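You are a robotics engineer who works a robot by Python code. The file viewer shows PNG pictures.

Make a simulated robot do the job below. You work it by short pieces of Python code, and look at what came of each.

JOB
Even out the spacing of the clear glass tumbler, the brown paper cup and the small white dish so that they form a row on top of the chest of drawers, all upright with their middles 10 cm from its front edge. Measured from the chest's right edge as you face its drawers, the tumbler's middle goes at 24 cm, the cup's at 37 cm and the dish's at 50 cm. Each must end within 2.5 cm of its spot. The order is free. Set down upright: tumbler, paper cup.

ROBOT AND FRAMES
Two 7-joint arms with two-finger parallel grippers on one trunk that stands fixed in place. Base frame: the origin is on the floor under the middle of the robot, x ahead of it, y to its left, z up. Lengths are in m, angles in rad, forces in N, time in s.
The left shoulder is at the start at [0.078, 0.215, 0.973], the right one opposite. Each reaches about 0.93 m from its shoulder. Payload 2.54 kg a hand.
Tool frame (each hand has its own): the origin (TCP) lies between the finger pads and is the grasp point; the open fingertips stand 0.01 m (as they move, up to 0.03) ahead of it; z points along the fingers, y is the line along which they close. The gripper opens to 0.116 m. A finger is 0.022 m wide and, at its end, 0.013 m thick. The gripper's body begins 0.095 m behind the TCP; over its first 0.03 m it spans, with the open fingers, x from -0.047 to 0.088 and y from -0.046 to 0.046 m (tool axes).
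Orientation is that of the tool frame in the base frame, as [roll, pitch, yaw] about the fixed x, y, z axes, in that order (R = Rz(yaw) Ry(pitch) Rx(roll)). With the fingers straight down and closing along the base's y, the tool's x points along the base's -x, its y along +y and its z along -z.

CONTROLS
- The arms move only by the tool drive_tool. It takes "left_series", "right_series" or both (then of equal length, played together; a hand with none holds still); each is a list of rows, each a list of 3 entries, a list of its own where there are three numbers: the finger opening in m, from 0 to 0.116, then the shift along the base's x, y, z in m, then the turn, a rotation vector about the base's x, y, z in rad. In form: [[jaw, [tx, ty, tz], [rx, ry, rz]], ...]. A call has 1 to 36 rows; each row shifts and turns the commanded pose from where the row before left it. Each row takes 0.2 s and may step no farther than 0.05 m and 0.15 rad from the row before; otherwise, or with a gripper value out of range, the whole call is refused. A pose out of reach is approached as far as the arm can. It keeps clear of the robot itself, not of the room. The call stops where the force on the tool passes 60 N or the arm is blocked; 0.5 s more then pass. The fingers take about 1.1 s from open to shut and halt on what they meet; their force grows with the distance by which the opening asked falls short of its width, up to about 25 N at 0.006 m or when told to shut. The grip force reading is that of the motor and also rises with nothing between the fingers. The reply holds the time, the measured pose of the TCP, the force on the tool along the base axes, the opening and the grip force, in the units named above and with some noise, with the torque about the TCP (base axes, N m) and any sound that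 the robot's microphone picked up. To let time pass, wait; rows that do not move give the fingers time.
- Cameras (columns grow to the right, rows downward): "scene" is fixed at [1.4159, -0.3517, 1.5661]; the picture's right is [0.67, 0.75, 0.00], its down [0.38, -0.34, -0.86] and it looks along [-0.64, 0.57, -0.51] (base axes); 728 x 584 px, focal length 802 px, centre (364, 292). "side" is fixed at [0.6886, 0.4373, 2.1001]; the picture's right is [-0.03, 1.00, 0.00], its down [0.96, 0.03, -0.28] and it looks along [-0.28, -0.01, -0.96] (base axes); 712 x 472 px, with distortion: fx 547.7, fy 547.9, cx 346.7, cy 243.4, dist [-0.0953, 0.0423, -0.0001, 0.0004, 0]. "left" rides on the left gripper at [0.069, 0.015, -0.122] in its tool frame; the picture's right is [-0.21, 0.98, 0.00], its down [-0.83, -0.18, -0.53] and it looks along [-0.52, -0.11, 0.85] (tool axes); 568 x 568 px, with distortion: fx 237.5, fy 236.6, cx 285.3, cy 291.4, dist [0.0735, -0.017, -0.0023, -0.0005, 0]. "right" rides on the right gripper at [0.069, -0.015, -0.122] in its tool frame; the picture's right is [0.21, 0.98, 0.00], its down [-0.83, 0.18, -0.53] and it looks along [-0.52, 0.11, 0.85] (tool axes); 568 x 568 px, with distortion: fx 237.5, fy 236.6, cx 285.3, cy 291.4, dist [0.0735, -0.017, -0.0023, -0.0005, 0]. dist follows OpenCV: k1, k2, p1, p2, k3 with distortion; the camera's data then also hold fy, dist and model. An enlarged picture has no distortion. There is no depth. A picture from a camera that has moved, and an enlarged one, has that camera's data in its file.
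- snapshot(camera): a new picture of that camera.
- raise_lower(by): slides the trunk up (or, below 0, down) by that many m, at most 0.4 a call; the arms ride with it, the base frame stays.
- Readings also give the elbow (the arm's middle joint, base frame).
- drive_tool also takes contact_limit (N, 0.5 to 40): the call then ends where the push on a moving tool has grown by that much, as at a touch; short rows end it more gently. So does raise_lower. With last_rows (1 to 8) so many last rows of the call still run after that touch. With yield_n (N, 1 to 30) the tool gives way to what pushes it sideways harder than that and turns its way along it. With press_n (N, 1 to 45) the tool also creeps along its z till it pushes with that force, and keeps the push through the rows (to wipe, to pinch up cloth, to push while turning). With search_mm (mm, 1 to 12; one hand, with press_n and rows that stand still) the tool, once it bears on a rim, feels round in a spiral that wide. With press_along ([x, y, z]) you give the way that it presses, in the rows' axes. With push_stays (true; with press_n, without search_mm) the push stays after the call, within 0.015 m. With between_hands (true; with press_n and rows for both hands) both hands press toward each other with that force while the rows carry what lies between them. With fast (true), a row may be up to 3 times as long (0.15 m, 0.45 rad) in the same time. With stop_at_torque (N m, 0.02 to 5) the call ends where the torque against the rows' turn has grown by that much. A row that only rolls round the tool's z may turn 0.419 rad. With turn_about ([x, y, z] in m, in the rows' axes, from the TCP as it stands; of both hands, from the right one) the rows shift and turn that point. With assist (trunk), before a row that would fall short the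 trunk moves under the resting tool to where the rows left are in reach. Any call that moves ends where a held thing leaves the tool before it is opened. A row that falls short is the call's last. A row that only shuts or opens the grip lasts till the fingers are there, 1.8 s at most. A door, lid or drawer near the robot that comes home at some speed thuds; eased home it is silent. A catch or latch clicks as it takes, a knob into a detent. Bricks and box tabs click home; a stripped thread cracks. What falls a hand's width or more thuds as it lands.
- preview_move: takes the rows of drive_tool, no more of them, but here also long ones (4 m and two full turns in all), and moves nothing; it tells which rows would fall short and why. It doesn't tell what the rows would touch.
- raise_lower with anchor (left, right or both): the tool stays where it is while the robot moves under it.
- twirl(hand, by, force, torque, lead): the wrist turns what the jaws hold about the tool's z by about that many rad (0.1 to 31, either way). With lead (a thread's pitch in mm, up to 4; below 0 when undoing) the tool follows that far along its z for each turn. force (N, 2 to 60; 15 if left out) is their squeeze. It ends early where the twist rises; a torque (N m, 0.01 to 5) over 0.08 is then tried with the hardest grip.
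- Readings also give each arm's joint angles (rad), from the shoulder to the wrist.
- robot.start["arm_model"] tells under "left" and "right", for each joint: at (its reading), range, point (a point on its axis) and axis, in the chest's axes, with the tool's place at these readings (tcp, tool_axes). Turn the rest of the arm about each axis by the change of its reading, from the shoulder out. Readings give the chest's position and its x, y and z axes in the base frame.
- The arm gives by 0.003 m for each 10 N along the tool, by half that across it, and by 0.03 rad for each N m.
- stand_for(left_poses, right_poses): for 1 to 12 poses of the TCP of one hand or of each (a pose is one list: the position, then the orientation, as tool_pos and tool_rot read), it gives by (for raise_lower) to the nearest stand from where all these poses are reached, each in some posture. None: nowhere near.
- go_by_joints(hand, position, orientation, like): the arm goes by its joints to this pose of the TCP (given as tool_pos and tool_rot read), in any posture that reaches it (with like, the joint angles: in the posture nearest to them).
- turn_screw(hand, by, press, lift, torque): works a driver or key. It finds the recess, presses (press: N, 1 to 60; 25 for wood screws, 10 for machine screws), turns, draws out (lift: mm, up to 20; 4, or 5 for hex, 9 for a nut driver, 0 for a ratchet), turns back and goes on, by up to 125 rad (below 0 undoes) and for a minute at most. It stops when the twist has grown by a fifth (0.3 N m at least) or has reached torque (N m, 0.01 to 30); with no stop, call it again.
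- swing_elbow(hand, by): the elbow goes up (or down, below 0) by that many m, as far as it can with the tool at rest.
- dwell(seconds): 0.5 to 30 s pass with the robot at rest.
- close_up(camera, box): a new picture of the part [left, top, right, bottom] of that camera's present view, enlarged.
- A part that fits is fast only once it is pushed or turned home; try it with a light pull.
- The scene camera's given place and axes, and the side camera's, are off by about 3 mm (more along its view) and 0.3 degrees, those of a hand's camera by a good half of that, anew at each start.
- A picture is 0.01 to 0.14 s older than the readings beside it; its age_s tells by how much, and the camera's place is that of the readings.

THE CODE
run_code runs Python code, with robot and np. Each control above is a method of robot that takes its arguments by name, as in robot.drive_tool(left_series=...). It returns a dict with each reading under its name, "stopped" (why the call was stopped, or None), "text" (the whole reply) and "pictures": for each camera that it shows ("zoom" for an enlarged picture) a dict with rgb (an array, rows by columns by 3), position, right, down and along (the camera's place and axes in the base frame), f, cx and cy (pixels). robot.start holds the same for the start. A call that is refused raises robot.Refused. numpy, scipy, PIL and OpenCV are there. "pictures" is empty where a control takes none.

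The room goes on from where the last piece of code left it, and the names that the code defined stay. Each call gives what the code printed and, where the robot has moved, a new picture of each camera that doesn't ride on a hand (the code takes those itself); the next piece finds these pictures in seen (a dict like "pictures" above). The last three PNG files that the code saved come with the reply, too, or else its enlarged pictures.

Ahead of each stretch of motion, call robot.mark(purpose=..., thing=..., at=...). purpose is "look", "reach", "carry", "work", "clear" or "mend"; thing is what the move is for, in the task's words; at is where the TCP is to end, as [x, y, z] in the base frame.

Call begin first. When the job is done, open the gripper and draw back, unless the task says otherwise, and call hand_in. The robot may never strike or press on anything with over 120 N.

Request:
begin()

```text
The code runs in /workdir/runs/start0.
time: 0.0
left_tool_pos: [0.3859, 0.5105, 1.0685]
left_tool_rot: [-3.141, 0.0, -3.141]
left_force: [0.3, -0.2, -0.4]
left_wrist_torque: [0.0, 0.01, -0.01]
left_opening: 0.1159
left_finger_force: 0.1
left_joint angles: [0.124, 2.15, 0.227, 1.464, 2.147, -1.943, 0.037]
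left_elbow: [0.0747, 0.5078, 1.1689]
right_tool_pos: [0.4725, 0.0884, 1.0492]
right_tool_rot: [-3.141, 0.0, 3.141]
right_force: [0.1, 0.2, -0.3]
right_wrist_torque: [0.02, 0.02, -0.01]
right_opening: 0.1159
right_finger_force: 0.0
right_joint angles: [2.142, 0.056, -1.429, 1.23, -1.065, 1.897, -1.84]
right_elbow: [0.3742, -0.2188, 1.1644]
trunk travel left (down, up): [-0.21, 0.079]
chest position: [0.0485, 0.0012, 0.9729]
chest axes: [[1.0, 0.0, 0.0], [0.0, 1.0, 0.0], [0.0, 0.0, 1.0]]
at 0 s; pictures: scene, side
```

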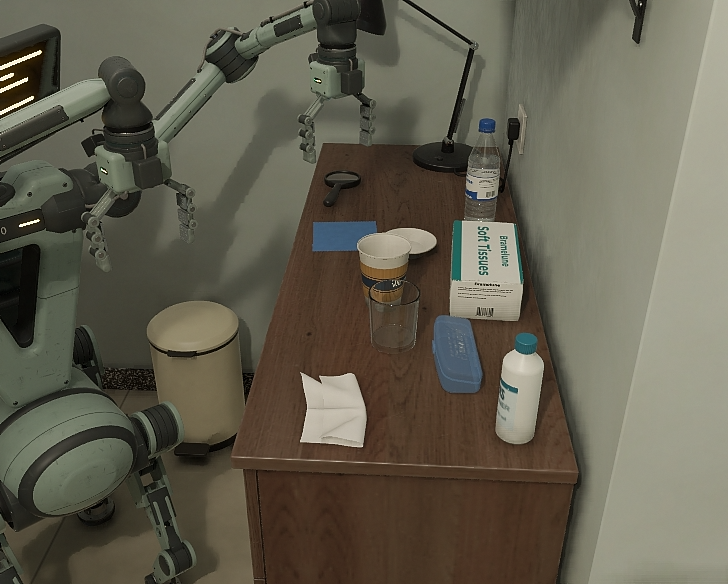

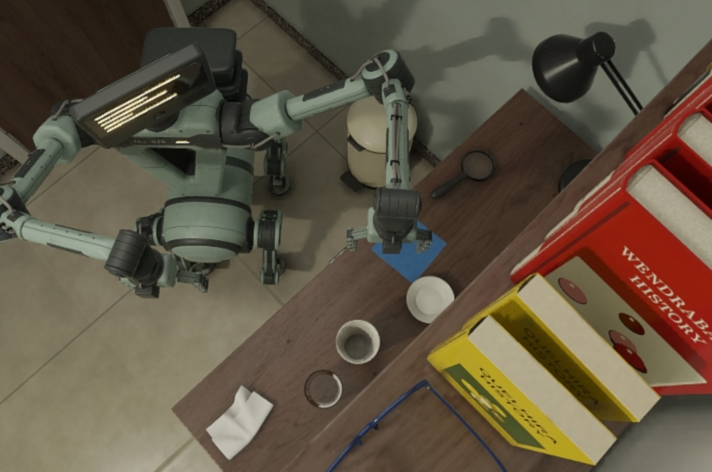

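```python
import numpy as np, cv2
from PIL import Image
S=robot.start
print(S.keys())
for k,v in S['pictures'].items():
    print(k,{a:(b if a!='rgb' else b.shape) for a,b in v.items()})
print(S['arm_model'])
z1=robot.close_up(camera='scene',box=[300,190,480,370])
z2=robot.close_up(camera='side',box=[280,240,480,440])
for i,z in enumerate((z1,z2)):
    p=z['pictures']['zoom']; print({a:(b if a!='rgb' else b.shape) for a,b in p.items()})
    Image.fromarray(p['rgb']).save(f'z{i}.png')
```

```text
dict_keys(['stopped', 'text', 'time', 'left_tool_pos', 'left_tool_rot', 'left_force', 'left_wrist_torque', 'left_opening', 'left_finger_force', 'left_joint angles', 'left_elbow', 'right_tool_pos', 'right_tool_rot', 'right_force', 'right_wrist_torque', 'right_opening', 'right_finger_force', 'right_joint angles', 'right_elbow', 'trunk travel left (down, up)', 'chest position', 'chest axes', 'pictures', 'arm_model'])
scene {'position': array([ 1.4159, -0.3517,  1.5661]), 'right': array([0.6656, 0.7463, 0.    ]), 'down': array([ 0.3769, -0.3362, -0.8631]), 'along': array([-0.6441,  0.5745, -0.505 ]), 'f': 802.3, 'cx': 364.0, 'cy': 292.0, 'age_s': 0.084, 'rgb': (584, 728, 3)}
right {'position': array([0.4036, 0.0738, 1.172 ]), 'right': array([-2.152e-01,  9.766e-01, -8.000e-04]), 'down': array([0.8258, 0.1825, 0.5337]), 'along': array([ 0.5213,  0.1141, -0.8457]), 'f': 237.5, 'cx': 285.3, 'cy': 291.4, 'fy': 236.6, 'dist': array([ 0.0735, -0.017 , -0.0023, -0.0005,  0.    ]), 'model': 'radial', 'age_s': 0.096, 'rgb': (568, 568, 3)}
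left {'position': array([0.3168, 0.5246, 1.1898]), 'right': array([2.154e-01, 9.765e-01, 7.000e-04]), 'down': array([ 0.8264, -0.1826,  0.5327]), 'along': array([ 0.5204, -0.1142, -0.8463]), 'f': 237.5, 'cx': 285.3, 'cy': 291.4, 'fy': 236.6, 'dist': array([ 0.0735, -0.017 , -0.0023, -0.0005,  0.    ]), 'model': 'radial', 'age_s': 0.07, 'rgb': (568, 568, 3)}
side {'position': array([0.6886, 0.4373, 2.1001]), 'right': array([-0.0274,  0.9996,  0.    ]), 'down': array([ 0.9596,  0.0264, -0.2801]), 'along': array([-0.28  , -0.0077, -0.96  ]), 'f': 547.7, 'cx': 346.7, 'cy': 243.4, 'fy': 547.9, 'dist': array([-0.0953,  0.0423, -0.0001,  0.0004,  0.    ]), 'model': 'radial', 'age_s': 0.068, 'rgb': (472, 712, 3)}
{'left': {'at': [0.12322, 2.15025, 0.22724, 1.46381, 2.14728, -1.94255, 0.03613], 'range': [[-1.15192, 2.96706], [-0.40143, 2.56563], [-2.56563, 2.56563], [0.03491, 2.51327], [-2.86234, 2.86234], [-2.00713, 2.00713], [-3.00197, 3.00197]], 'point': [[0.03, 0.1506, 0.0], [0.03, 0.215, 0.0], [0.0229, 0.3029, 0.0571], [0.0253, 0.5054, 0.1963], [0.1233, 0.5187, 0.246], [0.3386, 0.511, 0.33], [0.3386, 0.511, 0.275]], 'axis': [[0.0, -1.0, 0.0], [0.9924, 0.0, 0.1228], [0.0673, -0.8367, -0.5434], [0.3238, 0.5335, -0.7814], [-0.9311, 0.0333, -0.3631], [-0.0359, -0.9994, 0.0003], [0.0001, 0.0003, 1.0]], 'slides': [False, False, False, False, False, False, False], 'tcp': [0.3385, 0.5109, 0.095], 'tool_axes': [[-1.0, -0.0002, 0.0001], [-0.0002, 1.0, -0.0003], [-0.0001, -0.0003, -1.0]]}, 'right': {'at': [2.14187, 0.05515, -1.42908, 1.22976, -1.065, 1.89682, -1.84028], 'range': [[-1.15192, 2.96706], [-0.40143, 2.56563], [-2.56563, 2.56563], [0.03491, 2.51327], [-2.86234, 2.86234], [-2.00713, 2.00713], [-3.00197, 3.00197]], 'point': [[0.03, -0.1506, 0.0], [0.03, -0.215, 0.0], [0.1182,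 -0.2208, 0.0567], [0.3234, -0.2145, 0.1919], [0.3669, -0.1228, 0.2359], [0.4252, 0.0883, 0.31], [0.4252, 0.0883, 0.255]], 'axis': [[0.0, -1.0, 0.0], [0.5405, 0.0, -0.8413], [0.84, -0.0551, 0.5397], [-0.5417, -0.1411, 0.8287], [0.2523, 0.9131, 0.3204], [-0.9639, 0.2664, 0.0], [0.0, 0.0001, -1.0]], 'slides': [False, False, False, False, False, False, False], 'tcp': [0.4252, 0.0883, 0.075], 'tool_axes': [[-1.0, 0.0001, 0.0], [0.0001, 1.0, 0.0001], [0.0, 0.0001, -1.0]]}}
{'position': array([ 1.4159, -0.3517,  1.5661]), 'right': array([0.6656, 0.7463, 0.    ]), 'down': array([ 0.3769, -0.3362, -0.8631]), 'along': array([-0.6441,  0.5745, -0.505 ]), 'f': 2602.9, 'cx': 279.6, 'cy': 330.9, 'age_s': 0.084, 'rgb': (584, 728, 3)}
{'position': array([0.6886, 0.4373, 2.1001]), 'right': array([-0.0274,  0.9996,  0.    ]), 'down': array([ 0.9596,  0.0264, -0.2801]), 'along': array([-0.28  , -0.0077, -0.96  ]), 'f': 1278.6, 'cx': 276.6, 'cy': 7.8, 'age_s': 0.068, 'rgb': (475, 712, 3)}
at 0 s; pictures: z0.png, z1.png
```

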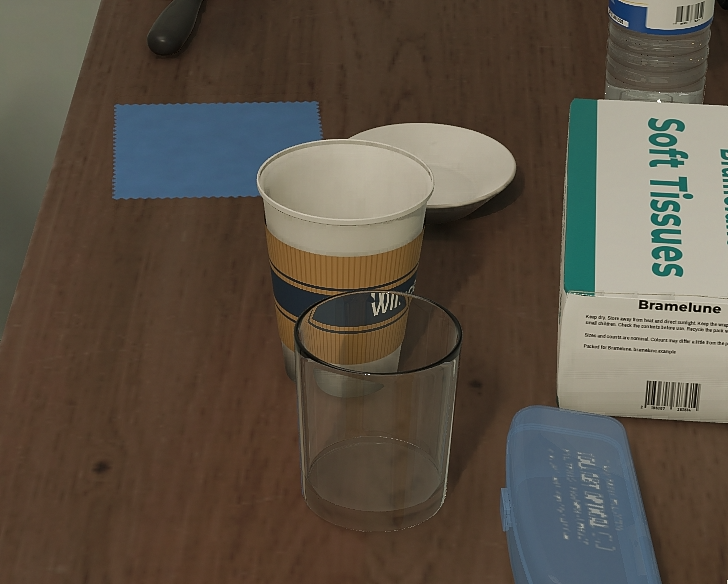

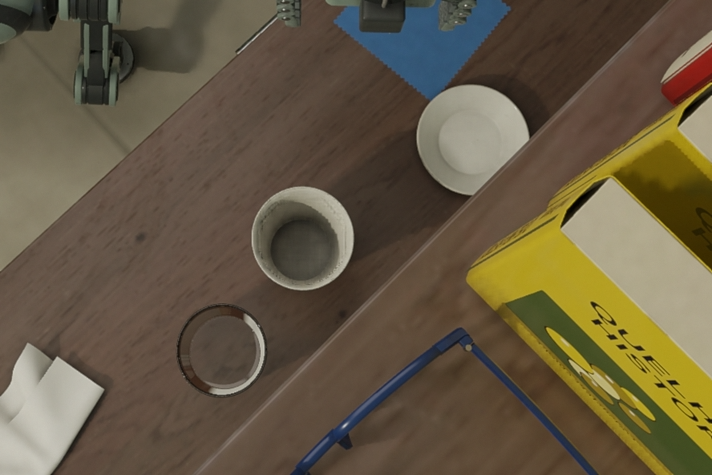

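```python
P=S['pictures']
for k in ('left','right'):
    Image.fromarray(P[k]['rgb']).resize((1136,1136),Image.LANCZOS).save(f'{k}0.png')
Image.fromarray(P['scene']['rgb']).resize((1456,1168),Image.LANCZOS).save('scene0.png')
```

```text
at 0 s; pictures: left0.png, right0.png, scene0.png
```

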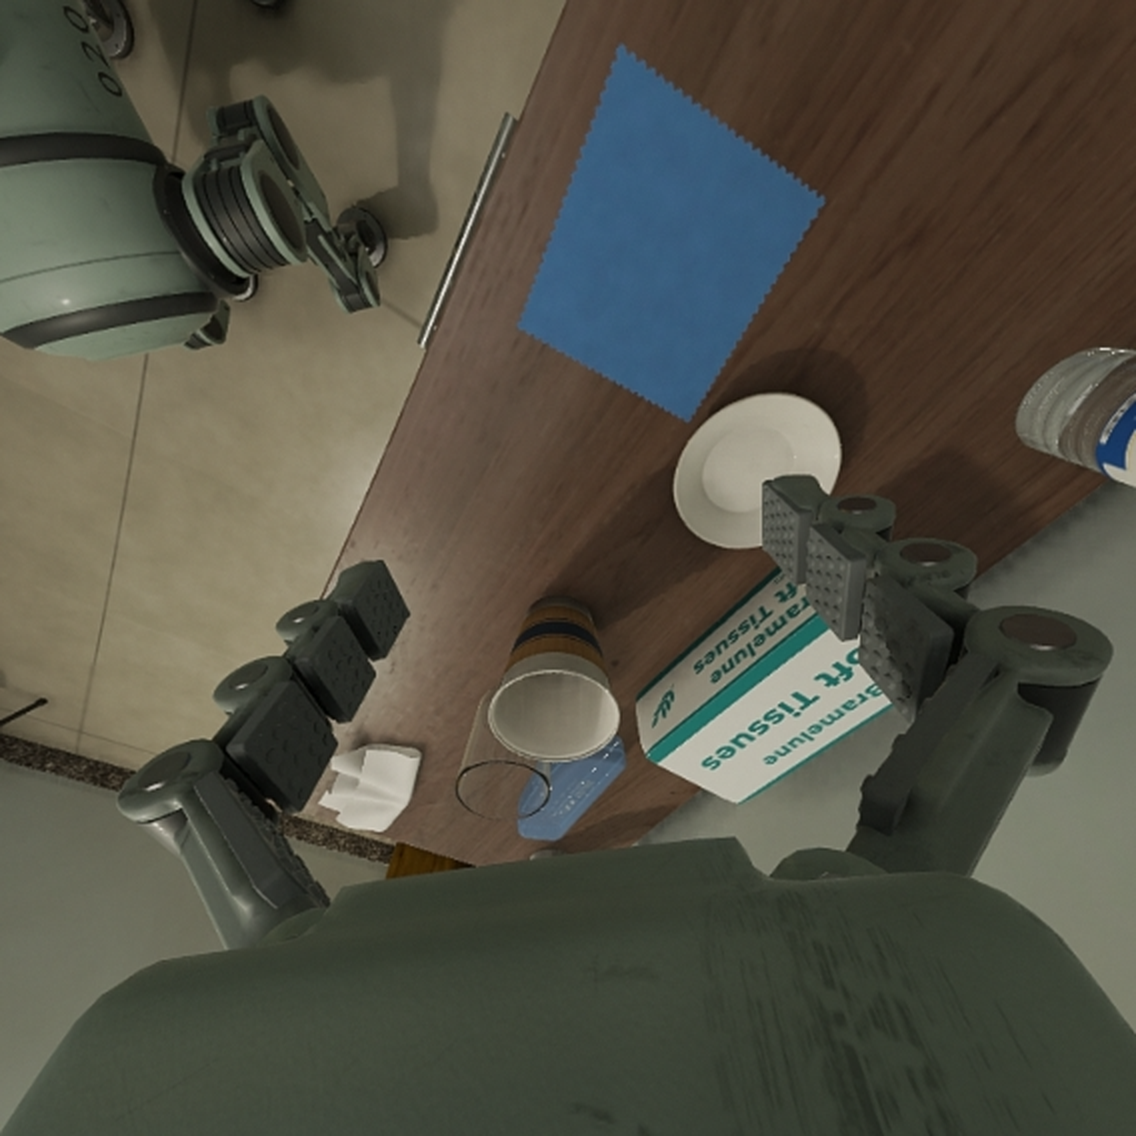

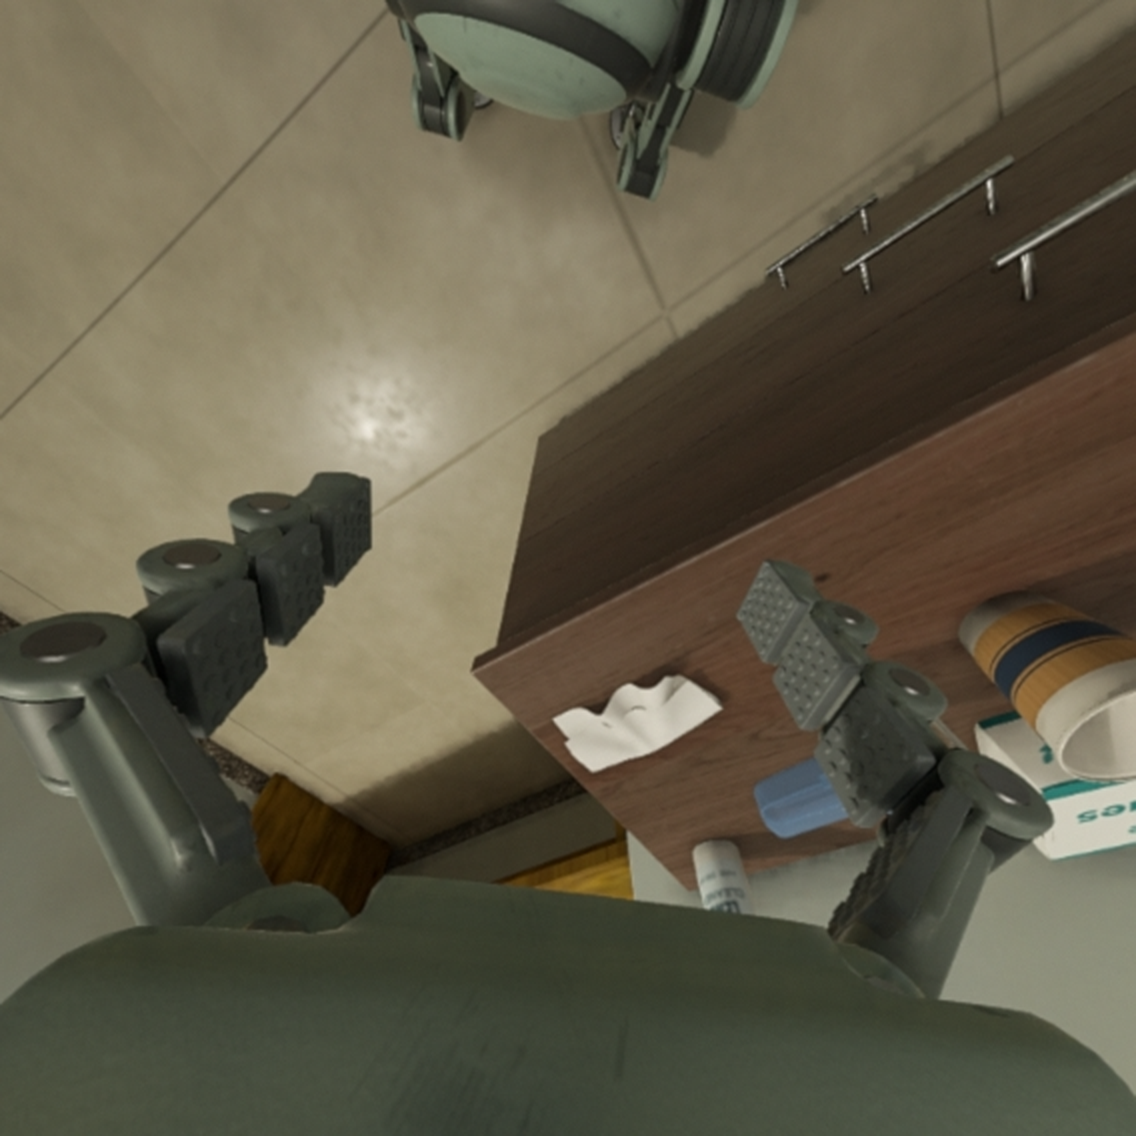

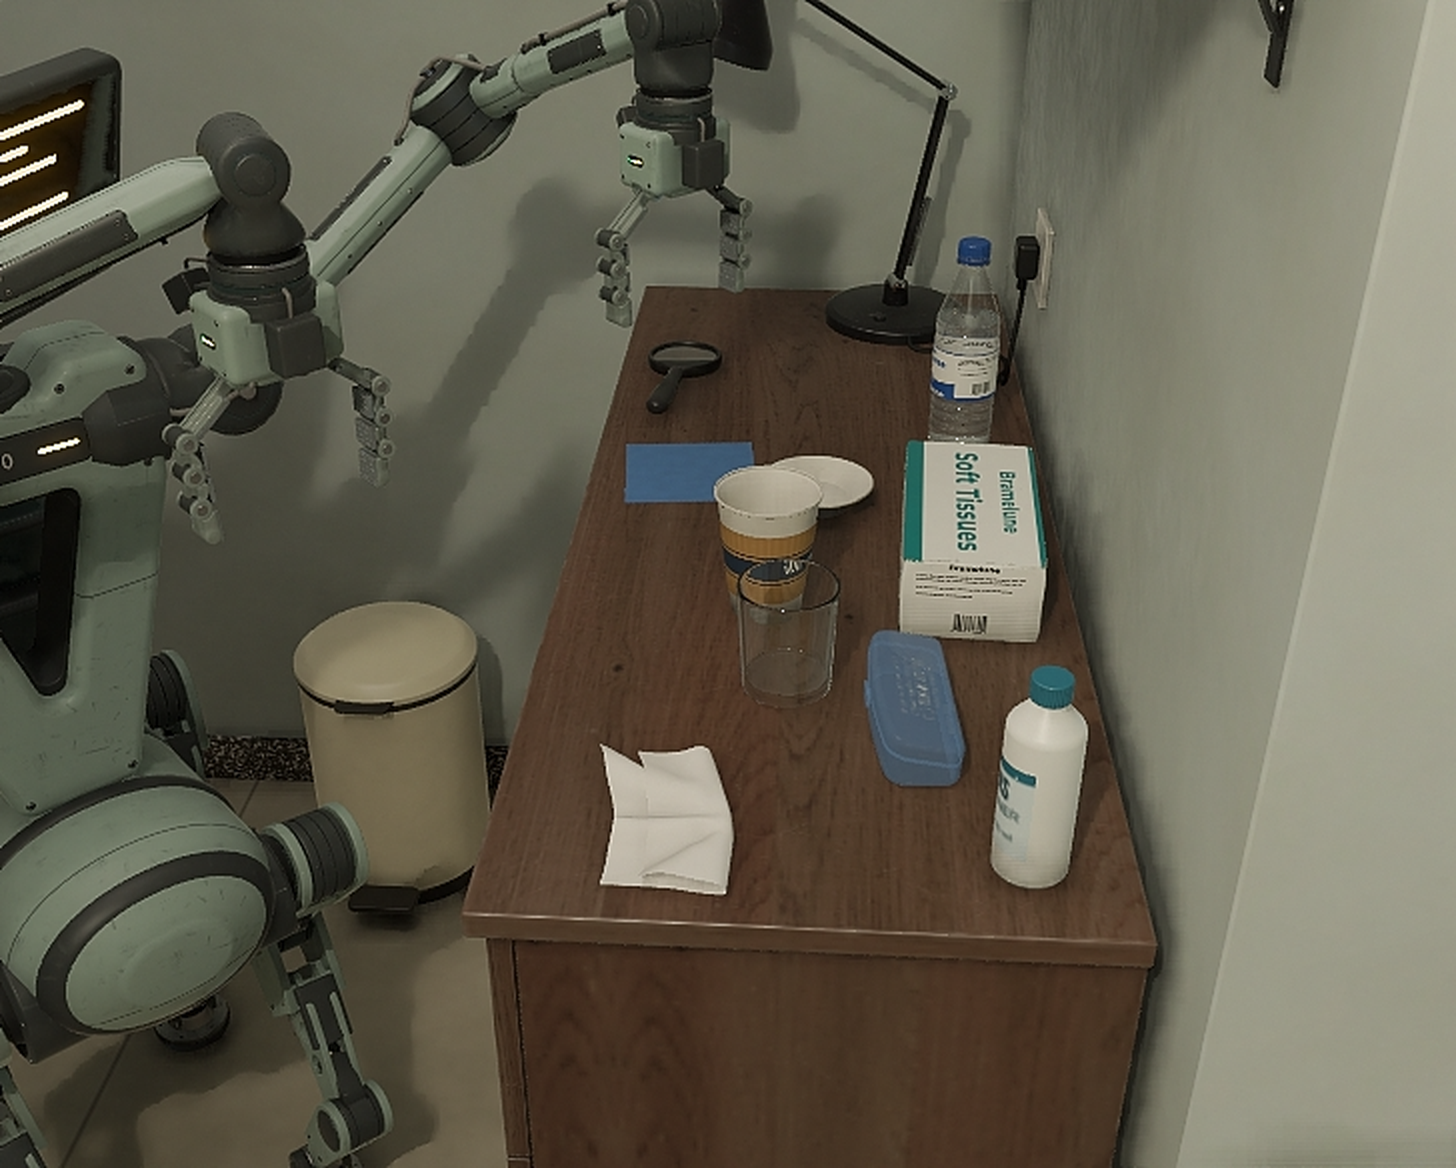

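```python
def ray(p,u,v):
    fy=p.get('fy',p['f'])
    if 'dist' in p:
        K=np.array([[p['f'],0,p['cx']],[0,fy,p['cy']],[0,0,1.]])
        x,y=cv2.undistortPointsIter(np.array([[[u,v]]],float),K,np.array(p['dist'],float),None,None,(3,100,1e-10))[0,0]
    else:
        x=(u-p['cx'])/p['f']; y=(v-p['cy'])/fy
    d=p['along']+x*p['right']+y*p['down']
    return np.array(p['position']),d/np.linalg.norm(d)
def proj(p,X):
    X=np.atleast_2d(X)-p['position']
    c=np.stack([X@p['right'],X@p['down'],X@p['along']],1)
    x=c[:,0]/c[:,2];y=c[:,1]/c[:,2]
    if 'dist' in p:
        k1,k2,p1,p2,k3=p['dist'];r2=x*x+y*y;g=1+k1*r2+k2*r2**2+k3*r2**3
        x,y=x*g+2*p1*x*y+p2*(r2+2*x*x),y*g+p1*(r2+2*y*y)+2*p2*x*y
    return np.stack([p['f']*x+p['cx'],p.get('fy',p['f'])*y+p['cy']],1)
def tri(rays):
    A=np.zeros((3,3));b=np.zeros(3)
    for o,d in rays:
        M=np.eye(3)-np.outer(d,d);A+=M;b+=M@o
    X=np.linalg.solve(A,b)
    return X,[round(float(np.linalg.norm(np.cross(X-o,d))),4) for o,d in rays]
def onz(p,u,v,z):
    o,d=ray(p,u,v);return o+d*(z-o[2])/d[2]
def zoom(cam,box,name=None):
    p=robot.close_up(camera=cam,box=box)['pictures']['zoom']
    if name: Image.fromarray(p['rgb']).save(name)
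    return p
np.set_printoptions(precision=4,suppress=True)
print('FR',tri([ray(P['scene'],232,456),ray(P['side'],171,408),ray(P['right'],236.5,336)]))
print('FL',tri([ray(P['scene'],323,143),ray(P['side'],522,88)]))
print('cloth',tri([ray(P['scene'],313,222),ray(P['left'],310,22)]))
print('cloth',tri([ray(P['scene'],312.5,250.5),ray(P['left'],259,163.5)]))
print('cloth',tri([ray(P['scene'],376,221),ray(P['left'],412,101),ray(P['side'],446,243)]))
c1=zoom('scene',[200,420,280,484]);c2=zoom('side',[150,385,230,438]);c3=zoom('scene',[290,115,370,179]);c4=zoom('side',[485,65,565,118])
c5=zoom('scene',[530,435,610,499])
def mosaic(ps,name,cols=2):
    H=max(p['rgb'].shape[0] for p in ps);W=max(p['rgb'].shape[1] for p in ps)
    im=Image.new('RGB',(W*cols,H*((len(ps)+cols-1)//cols)))
    for i,p in enumerate(ps): im.paste(Image.fromarray(p['rgb']),((i%cols)*W,(i//cols)*H))
    im.save(name);print(W,H)
mosaic([c1,c2,c3,c4],'m.png')
Image.fromarray(c5['rgb']).save('c5.png')
```

```text
FR (array([0.7124, 0.0495, 0.8547]), [0.0028, 0.003, 0.0028])
FL (array([-0.1093,  0.872 ,  0.8623]), [0.0023, 0.0023])
cloth (array([0.2363, 0.5638, 0.8604]), [0.0024, 0.0024])
cloth (array([0.3328, 0.4861, 0.8588]), [0.0029, 0.0029])
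cloth (array([0.3177, 0.6618, 0.86  ]), [0.0009, 0.0011, 0.0018])
728 584
at 0 s; pictures: m.png, c5.png
```

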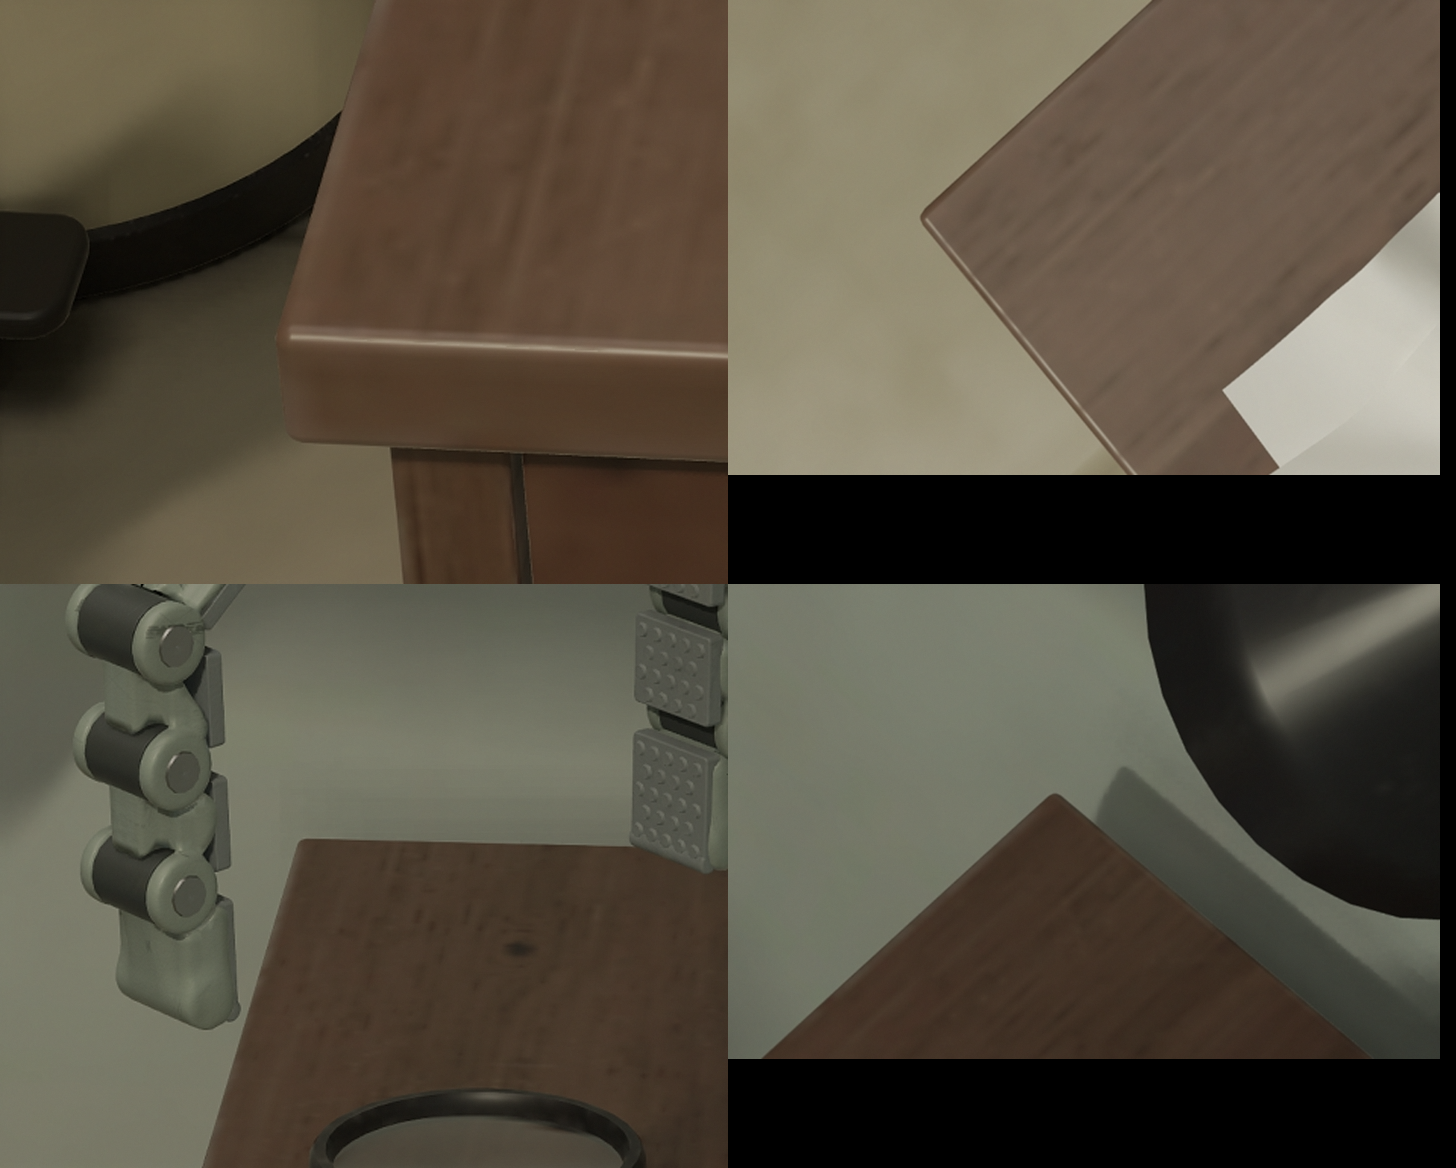

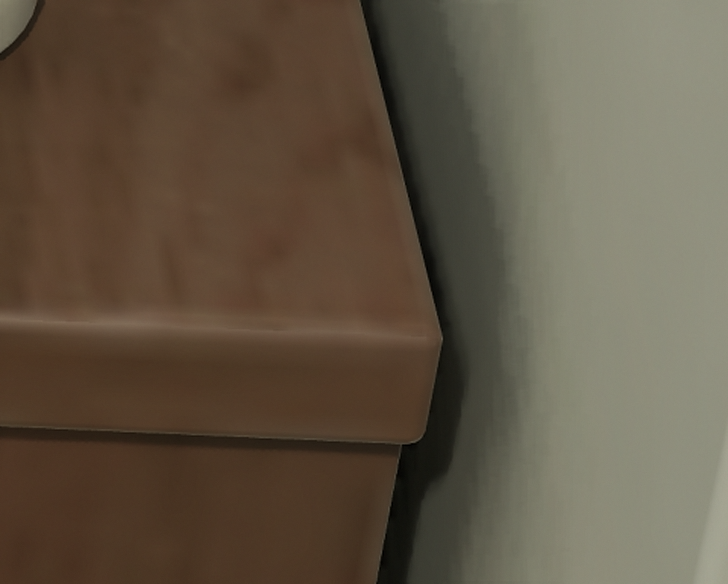

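```python
FR=tri([ray(c1,276,337),ray(c2,919-728,217)]);FL=tri([ray(c3,298,838-584),ray(c4,1056-728,791-584)])
print(FR,FL)
for z in (0.855,0.86):
    print(z,onz(c1,276,337,z),onz(c2,919-728,217,z),onz(P['right'],236,336,z),onz(c3,298,254,z),onz(c4,328,207,z),onz(c5,443,340,z))
    print('front edge left cam',onz(P['left'],284,0,z),onz(P['left'],213,174,z),onz(P['left'],170,275,z))
    print('front edge right cam',onz(P['right'],567,166,z))
a1=zoom('scene',[355,270,435,360]);a2=zoom('side',[290,360,356,416])
b1=zoom('scene',[345,222,425,312]);b2=zoom('side',[325,314,391,370])
d1=zoom('scene',[375,215,445,271]);d2=zoom('side',[397,272,463,328])
mosaic([a1,a2],'ma.png');mosaic([b1,b2],'mb.png');mosaic([d1,d2],'md.png')
```

```text
(array([0.7153, 0.0464, 0.8572]), [0.0037, 0.0037]) (array([-0.1101,  0.8721,  0.8625]), [0.0025, 0.0025])
0.855 [0.71   0.0453 0.855 ] [0.7177 0.0488 0.855 ] [0.7102 0.0511 0.855 ] [-0.1289  0.8839  0.855 ] [-0.113   0.8764  0.855 ] [1.028  0.3591 0.855 ]
front edge left cam [0.2186 0.5454 0.855 ] [0.334  0.4288 0.855 ] [0.454  0.3092 0.855 ]
front edge right cam [0.3686 0.3898 0.855 ]
0.86 [0.7149 0.0425 0.86  ] [0.7176 0.0503 0.86  ] [0.7053 0.0515 0.86  ] [-0.118   0.8753  0.86  ] [-0.1098  0.8746  0.86  ] [1.0307 0.3541 0.86  ]
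front edge left cam [0.2201 0.5451 0.86  ] [0.3337 0.4302 0.86  ] [0.4519 0.3124 0.86  ]
front edge right cam [0.3691 0.3849 0.86  ]
728 584
728 584
728 584
at 0 s; pictures: ma.png, mb.png, md.png
```

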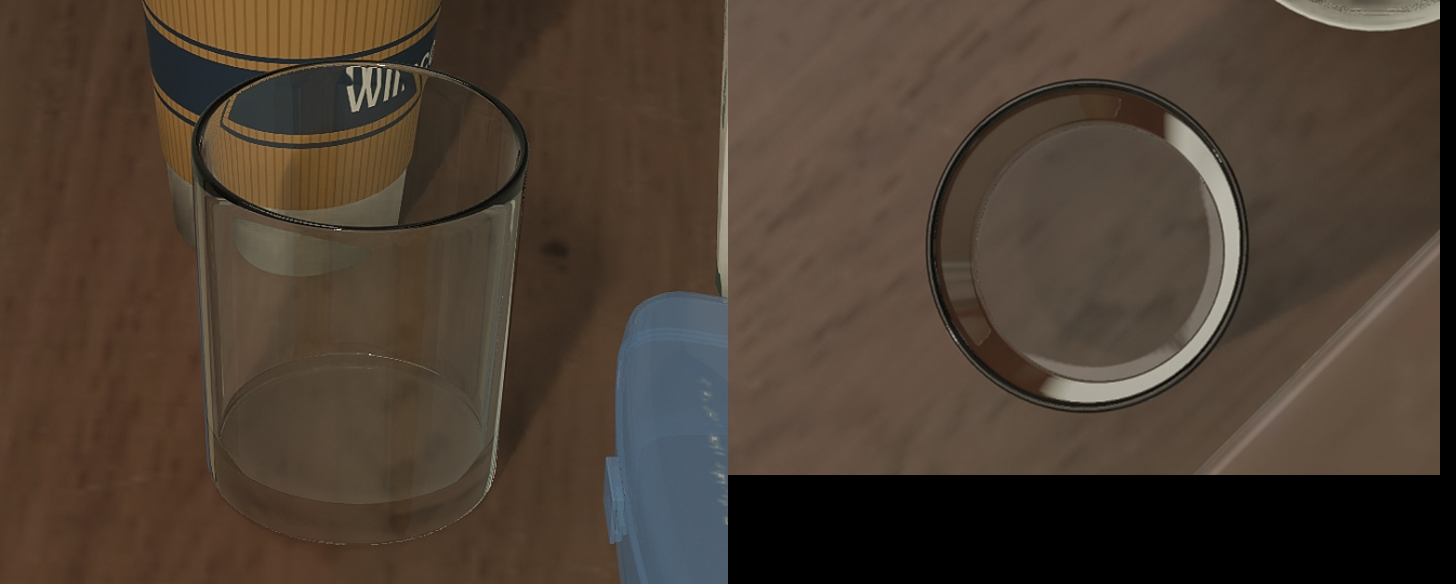

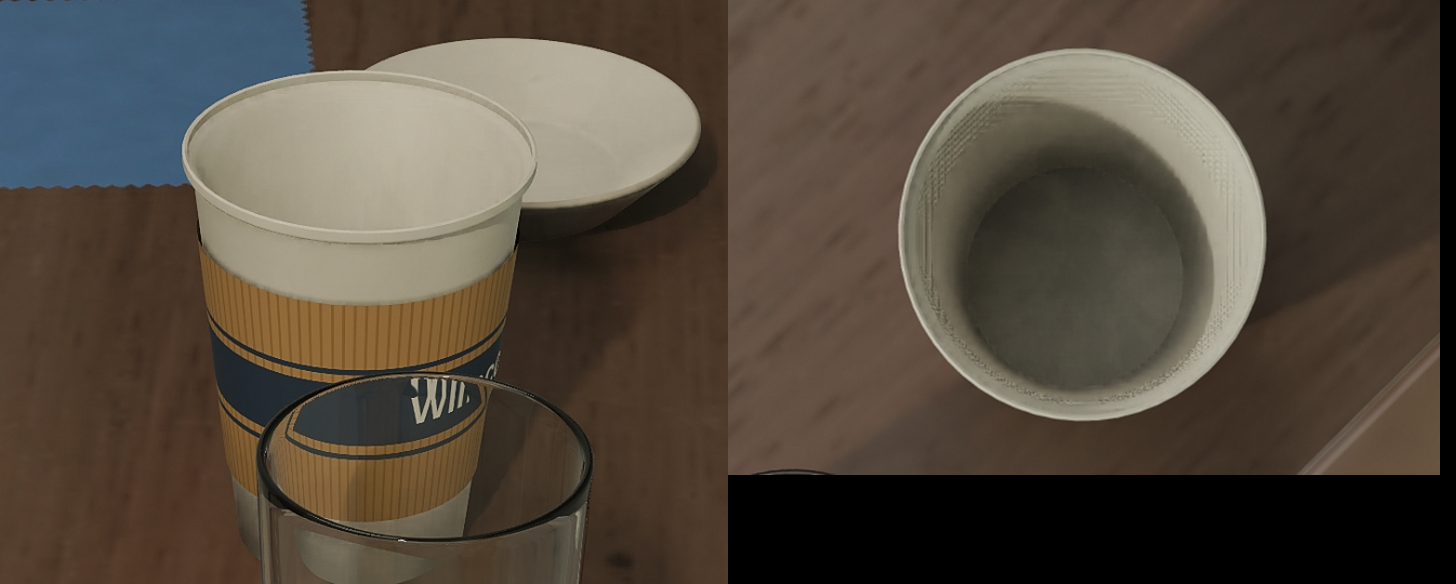

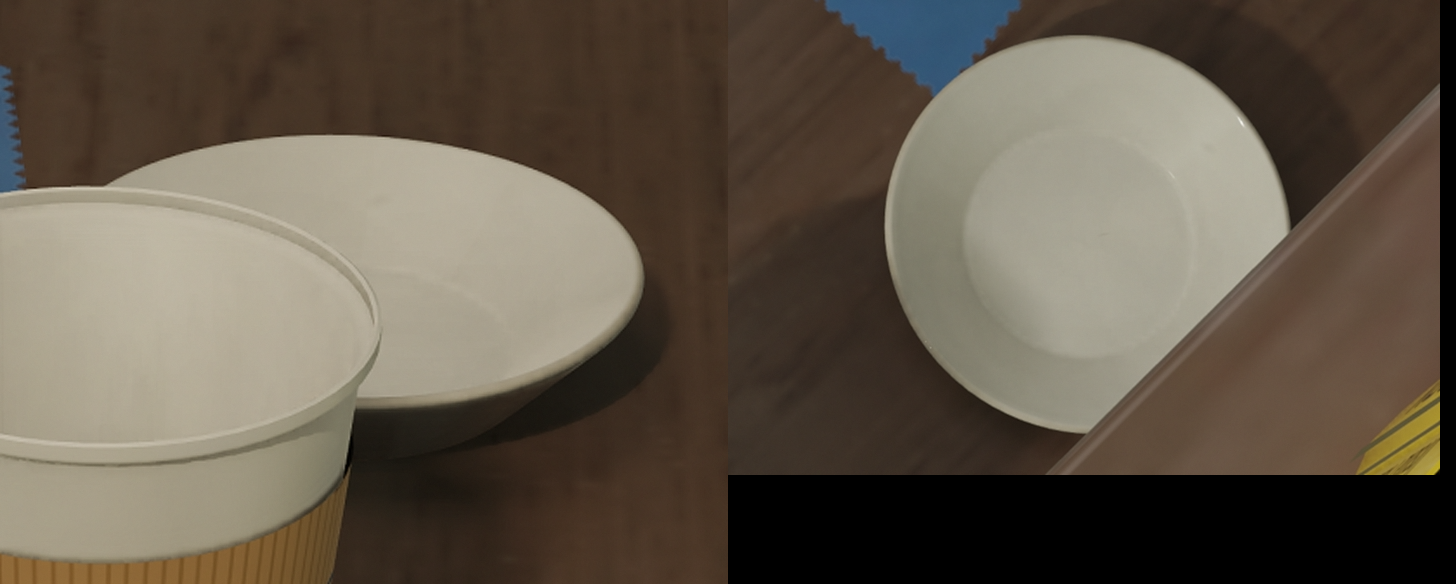

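```python
from scipy.optimize import least_squares
def fitc(obs,x0,fixz=None):
    def res(x):
        z=x[2] if fixz is None else fixz
        r=[]
        for p,pts in obs:
            for u,v in pts:
                r.append(np.linalg.norm(onz(p,u,v,z)[:2]-x[:2])-x[3])
        if fixz is not None: r.append(x[2]-fixz)
        return r
    s=least_squares(res,x0);return s.x,round(float(np.std(s.fun)),5)
def o2(pts):return [(u-728,v) for u,v in pts]
def h(pts):return [(u/2-.25,v/2-.25) for u,v in pts]
T=[(a1,[(191,148),(360,61),(529,145),(360,231),(240,86),(480,85),(240,207),(480,206)]),(a2,o2([(926,245),(1088,78),(1249,245),(1088,412)])),(P['left'],h([(456,785),(500,759),(552,792),(510,821)]))]
C=[(b1,[(182,152),(355,70),(538,155),(365,238)]),(b2,o2([(898,235),(1082,47),(1266,235),(1082,421)])),(P['left'],h([(488,712),(553,669),(620,715),(556,761)]))]
D=[(d1,[(340,135),(644,275),(380,405),(110,186),(550,178),(560,367)]),(d2,o2([(885,230),(1082,35),(1289,220),(1080,433),(935,95),(935,362)])),(P['left'],h([(673,485),(780,393),(842,450),(735,548)]))]
for n,O,x0 in (('T',T,[.64,.38,.95,.04]),('C',C,[.55,.45,.97,.045]),('D',D,[.45,.62,.89,.05])):
    x,e=fitc(O,x0);print(n,x,e)
    for o in O: print('   ',fitc([o],x,x[2]))
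print('T base',fitc([(a1,[(211,465),(350,546),(497,465),(250,520),(455,519)])],[.64,.38,.86,.04],0.858))
print('D floor',fitc([(d2,o2([(963,243),(1078,130),(1194,243),(1078,358)]))],[.45,.62,.865,.04],0.865))
print('C floor',fitc([(b2,o2([(968,275),(1076,168),(1184,275),(1076,385)]))],[.55,.45,.865,.04],0.865))
O0=np.array([0.7135,0.0485]);U=np.array([-1,1])/2**.5;V=np.array([1,1])/2**.5
def uv(X):return np.array([(X[:2]-O0)@U,(X[:2]-O0)@V])
def xy(u,v):return O0+u*U+v*V
for n,u in (('T',.24),('C',.37),('D',.5)):print(n,xy(u,.1))
for n,pt in (('cloth',(312.5,250.5)),('tissue',(300,372)),('tissue',(353,373)),('tissue',(367,415)),('case',(435,316)),('case',(432,345)),('case',(440,390)),('box',(450,316)),('box',(519,320))):
    print(n,uv(onz(P['scene'],*pt,.858)))
print('cloth',uv(onz(P['left'],345,211,.858)))
for pt in ((241,385),(273,404),(206,430),(229,460)): print('tissue',uv(onz(P['side'],*pt,.865)))
print('box top',tri([ray(P['scene'],451,280),ray(P['left'],324,378)]))
```

```text
T [0.6574 0.3901 0.945  0.0401] 0.00295
    (array([0.655 , 0.3893, 0.945 , 0.0399]), 0.00056)
    (array([0.6638, 0.3887, 0.945 , 0.0397]), 1e-05)
    (array([0.6554, 0.3934, 0.945 , 0.0403]), 0.00065)
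C [0.5612 0.4582 0.9652 0.0453] 0.00312
    (array([0.5583, 0.4582, 0.9652, 0.046 ]), 0.00075)
    (array([0.567 , 0.4568, 0.9652, 0.0451]), 0.00012)
    (array([0.5583, 0.4598, 0.9652, 0.0444]), 7e-05)
D [0.4556 0.6201 0.8813 0.0539] 0.00237
    (array([0.454 , 0.6189, 0.8813, 0.0543]), 0.00039)
    (array([0.4597, 0.6203, 0.8813, 0.0543]), 0.0002)
    (array([0.4519, 0.6202, 0.8813, 0.0532]), 0.00045)
T base (array([0.6589, 0.3853, 0.858 , 0.0347]), 0.00052)
D floor (array([0.4598, 0.6204, 0.865 , 0.0313]), 2e-05)
C floor (array([0.5678, 0.4572, 0.865 , 0.0285]), 0.00011)
T [0.6145 0.2889]
C [0.5226 0.3808]
D [0.4307 0.4728]
cloth [0.5802 0.0371]
tissue [0.187  0.0628]
tissue [0.189  0.1419]
tissue [0.0921 0.1681]
case [0.3564 0.267 ]
case [0.2701 0.2607]
case [0.1547 0.2704]
box [0.3578 0.2919]
box [0.3519 0.4051]
cloth [0.5925 0.1675]
tissue [0.1476 0.0715]
tissue [0.1723 0.1502]
tissue [0.0287 0.0919]
tissue [0.0251 0.1731]
box top (array([0.662 , 0.5135, 0.9242]), [0.0025, 0.0025])
at 0 s; pictures: none, as the robot has not moved
```

```python
l1=zoom('left',[325,185,445,305],'l1.png');l2=zoom('left',[105,270,235,410],'l2.png');l3=zoom('left',[210,290,340,420],'l3.png')
for p in (l1,l2,l3):print({a:b for a,b in p.items() if a!='rgb'})
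```

```text
{'position': array([0.3168, 0.5246, 1.1898]), 'right': array([0.2154, 0.9765, 0.0007]), 'down': array([ 0.8264, -0.1826,  0.5327]), 'along': array([ 0.5204, -0.1142, -0.8463]), 'f': 1137.7, 'cx': -182.2, 'cy': 502.4, 'age_s': 0.07}
{'position': array([0.3168, 0.5246, 1.1898]), 'right': array([0.2154, 0.9765, 0.0007]), 'down': array([ 0.8264, -0.1826,  0.5327]), 'along': array([ 0.5204, -0.1142, -0.8463]), 'f': 973.7, 'cx': 741.9, 'cy': 87.4, 'age_s': 0.07}
{'position': array([0.3168, 0.5246, 1.1898]), 'right': array([0.2154, 0.9765, 0.0007]), 'down': array([ 0.8264, -0.1826,  0.5327]), 'along': array([ 0.5204, -0.1142, -0.8463]), 'f': 1043.8, 'cx': 328.3, 'cy': 7.6, 'age_s': 0.07}
at 0 s; pictures: l1.png, l2.png, l3.png
```

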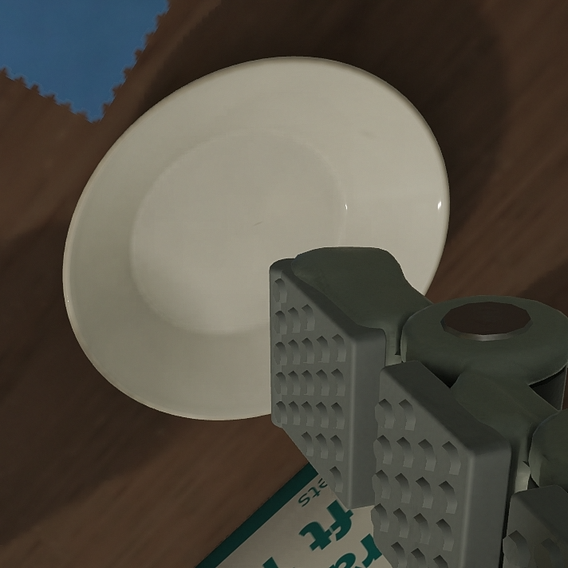

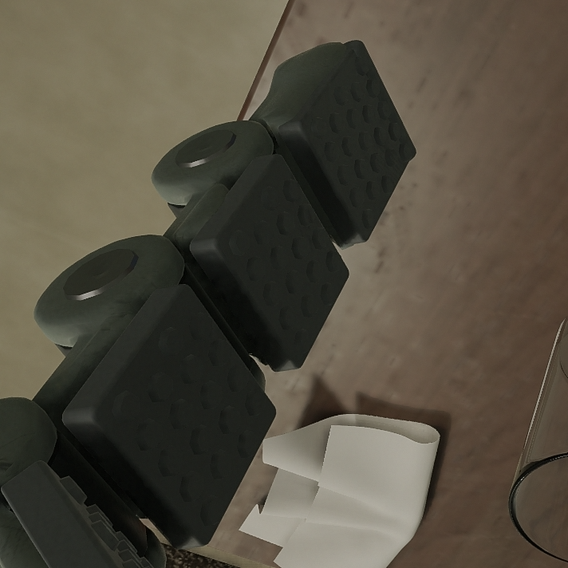

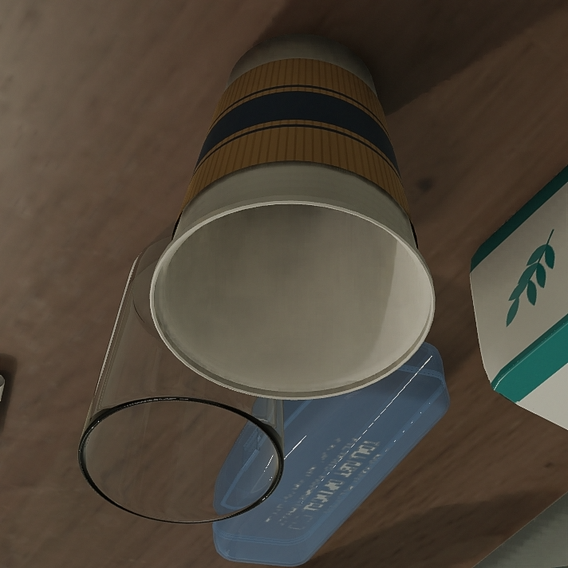

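```python
from scipy.spatial.transform import Rotation as Rot
def adj(p,d):
    q={k:v for k,v in p.items() if k!='rgb'};R=Rot.from_rotvec(d[3:]).as_matrix()
    q['position']=p['position']+d[:3]
    for k in('right','down','along'):q[k]=R@p[k]
    return q
cams=['scene','side','left','right']
sig={'scene':(.003,.005),'side':(.003,.005),'left':(.0017,.003),'right':(.0017,.003)}
CT=[('scene',)+T[0],('side',)+T[1],('left',l3,[(78,455),(170,397),(285,462),(190,523),(110,408),(250,509)])]
CC=[('scene',)+C[0],('side',)+C[1],('left',l3,[(150,295),(290,200),(436,297),(290,399)])]
CD=[('scene',)+D[0],('side',)+D[1],('left',l1,[(63,275),(295,56),(450,200),(220,420),(150,110),(400,91),(100,375)])]
top=[[('scene',c1,276,337),('side',c2,191,217),('right',P['right'],235.5,335.5)],
     [('scene',c3,298,254),('side',c4,328,207)],
     [('scene',z1['pictures']['zoom'],114,104),('left',P['left'],309.5,21.5)],
     [('scene',z1['pictures']['zoom'],111,199),('left',P['left'],259,163.5),('side',z2['pictures']['zoom'],334,21)],
     [('scene',z1['pictures']['zoom'],319,101),('left',P['left'],412.5,100.5),('side',z2['pictures']['zoom'],512,8)],
     [('left',l1,96,122),('side',d2,206,99)],
     [('scene',z1['pictures']['zoom'],101,467),('side',z2['pictures']['zoom'],140,237),('right',P['right'],410.5,288.5)],
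     [('scene',a1,554,248),('side',z2['pictures']['zoom'],342,314),('left',l3,424,185)]]
def unpack(x):
    return {c:x[6*i:6*i+6] for i,c in enumerate(cams)},x[24],x[25:37].reshape(3,4),x[37:].reshape(-1,2)
def res(x):
    d,zt,cir,pts=unpack(x);r=[]
    for c in cams:r+=list(d[c][:3]/sig[c][0])+list(d[c][3:]/sig[c][1])
    for O,k in zip((CT,CC,CD),cir):
        for c,p,ps in O:
            q=adj(p,d[c])
            for u,v in ps:r.append((np.linalg.norm(onz(q,u,v,k[2])[:2]-k[:2])-k[3])/.001)
    for O,k in zip(top,pts):
        for c,p,u,v in O:
            o,dd=ray(adj(p,d[c]),u,v);r+=list(np.cross(np.r_[k,zt]-o,dd)/.001)
    return r
x0=np.r_[np.zeros(24),.858,.656,.39,.945,.04,.56,.458,.965,.045,.455,.62,.881,.054,np.concatenate([onz(O[0][1],O[0][2],O[0][3],.858)[:2] for O in top])]
s=least_squares(res,x0);DC,ZT,CIR,PTS=unpack(s.x)
print(DC,ZT,CIR,PTS,np.std(s.fun),sep='\n')
O0=PTS[0];U=(PTS[1]-PTS[0]);U/=np.linalg.norm(U);V=np.array([U[1],-U[0]]);print(U,V)
for k in CIR:print(uv(k))
GT,GC,GD=xy(.24,.1),xy(.37,.1),xy(.5,.1);print(GT,GC,GD)
# pads in the tool frame
Rt=Rot.from_euler('xyz',S['left_tool_rot']).as_matrix();tp=np.array(S['left_tool_pos'])
def intool(p,u,v,ax,val):
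    o,d=ray(p,u,v);o=Rt.T@(o-tp);d=Rt.T@d;return o+d*(val-o[ax])/d[ax]
for p,u,v,y in((l1,271,263,.058),(l1,272,422,.058),(l1,357,335,.058),(l1,350,510,.058),(l2,360,40,-.058),(l2,416,153,-.058),(l2,302,125,-.058),(l2,366,242,-.058),(l2,92,412,-.058),(l2,207,546,-.058)):
    print(intool(p,u,v,1,y))
print('bracket',[ (lambda o,d:o+d*((.455-(o[:2]-O0)@V)/(d[:2]@V)))(*ray(P['scene'],*q)) for q in((637,43),(643,0))])
W=[np.r_[CIR[2][:2],.93],np.r_[CIR[2][:2],.878],np.r_[CIR[2][:2],.92],np.r_[GD,.92],np.r_[GD,.878],np.r_[GD,1.01],np.r_[CIR[1][:2],1.01],np.r_[CIR[1][:2],.945],np.r_[GC,.97],np.r_[GC,1.01],np.r_[CIR[0][:2],1.0],np.r_[CIR[0][:2],.92],np.r_[GT,.95],np.r_[GT,.92],np.r_[GT,1.04]]
rows=[];c=tp
for w in W:rows.append([.116,list(w-c),[0,0,0]]);c=w
print(robot.preview_move(left_series=rows)['text'])
```

```text
{'scene': array([ 0.0012,  0.0022, -0.0013, -0.0011, -0.0033, -0.0007]), 'side': array([-0.0012,  0.0012, -0.0004, -0.0002,  0.0015, -0.0027]), 'left': array([-0.0005,  0.0001,  0.0013,  0.0006,  0.0006, -0.0023]), 'right': array([ 0.0005, -0.0012, -0.0007, -0.0018, -0.0002, -0.0007])}
0.8505693286168418
[[0.6606 0.3897 0.9418 0.0399]
 [0.5639 0.4583 0.9615 0.0454]
 [0.4557 0.6231 0.874  0.0545]]
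[[ 0.7135  0.0479]
 [-0.118   0.8813]
 [ 0.2341  0.5675]
 [ 0.3336  0.4873]
 [ 0.3158  0.6682]
 [ 0.415   0.5856]
 [ 0.5549  0.3034]
 [ 0.6226  0.4989]]
0.4103234542059149
[-0.7063  0.7079] [0.7079 0.7063]
[0.2793 0.2039]
[0.3962 0.184 ]
[0.5893 0.2238]
[0.6148 0.2884] [0.523  0.3804] [0.4311 0.4725]
[0.0085 0.058  0.0129]
[-0.0143  0.058   0.0131]
[ 0.0105  0.058  -0.0133]
[-0.0116  0.058  -0.013 ]
[ 0.0107 -0.058   0.0076]
[-0.011  -0.058   0.0077]
[ 0.0108 -0.058  -0.0154]
[-0.0096 -0.058  -0.0157]
[ 0.0123 -0.058  -0.0629]
[-0.0083 -0.058  -0.063 ]
bracket [array([0.9583, 0.4467, 1.3631]), array([0.955 , 0.4501, 1.4061])]
every row is in reach
at 0 s; pictures: scene, side
```

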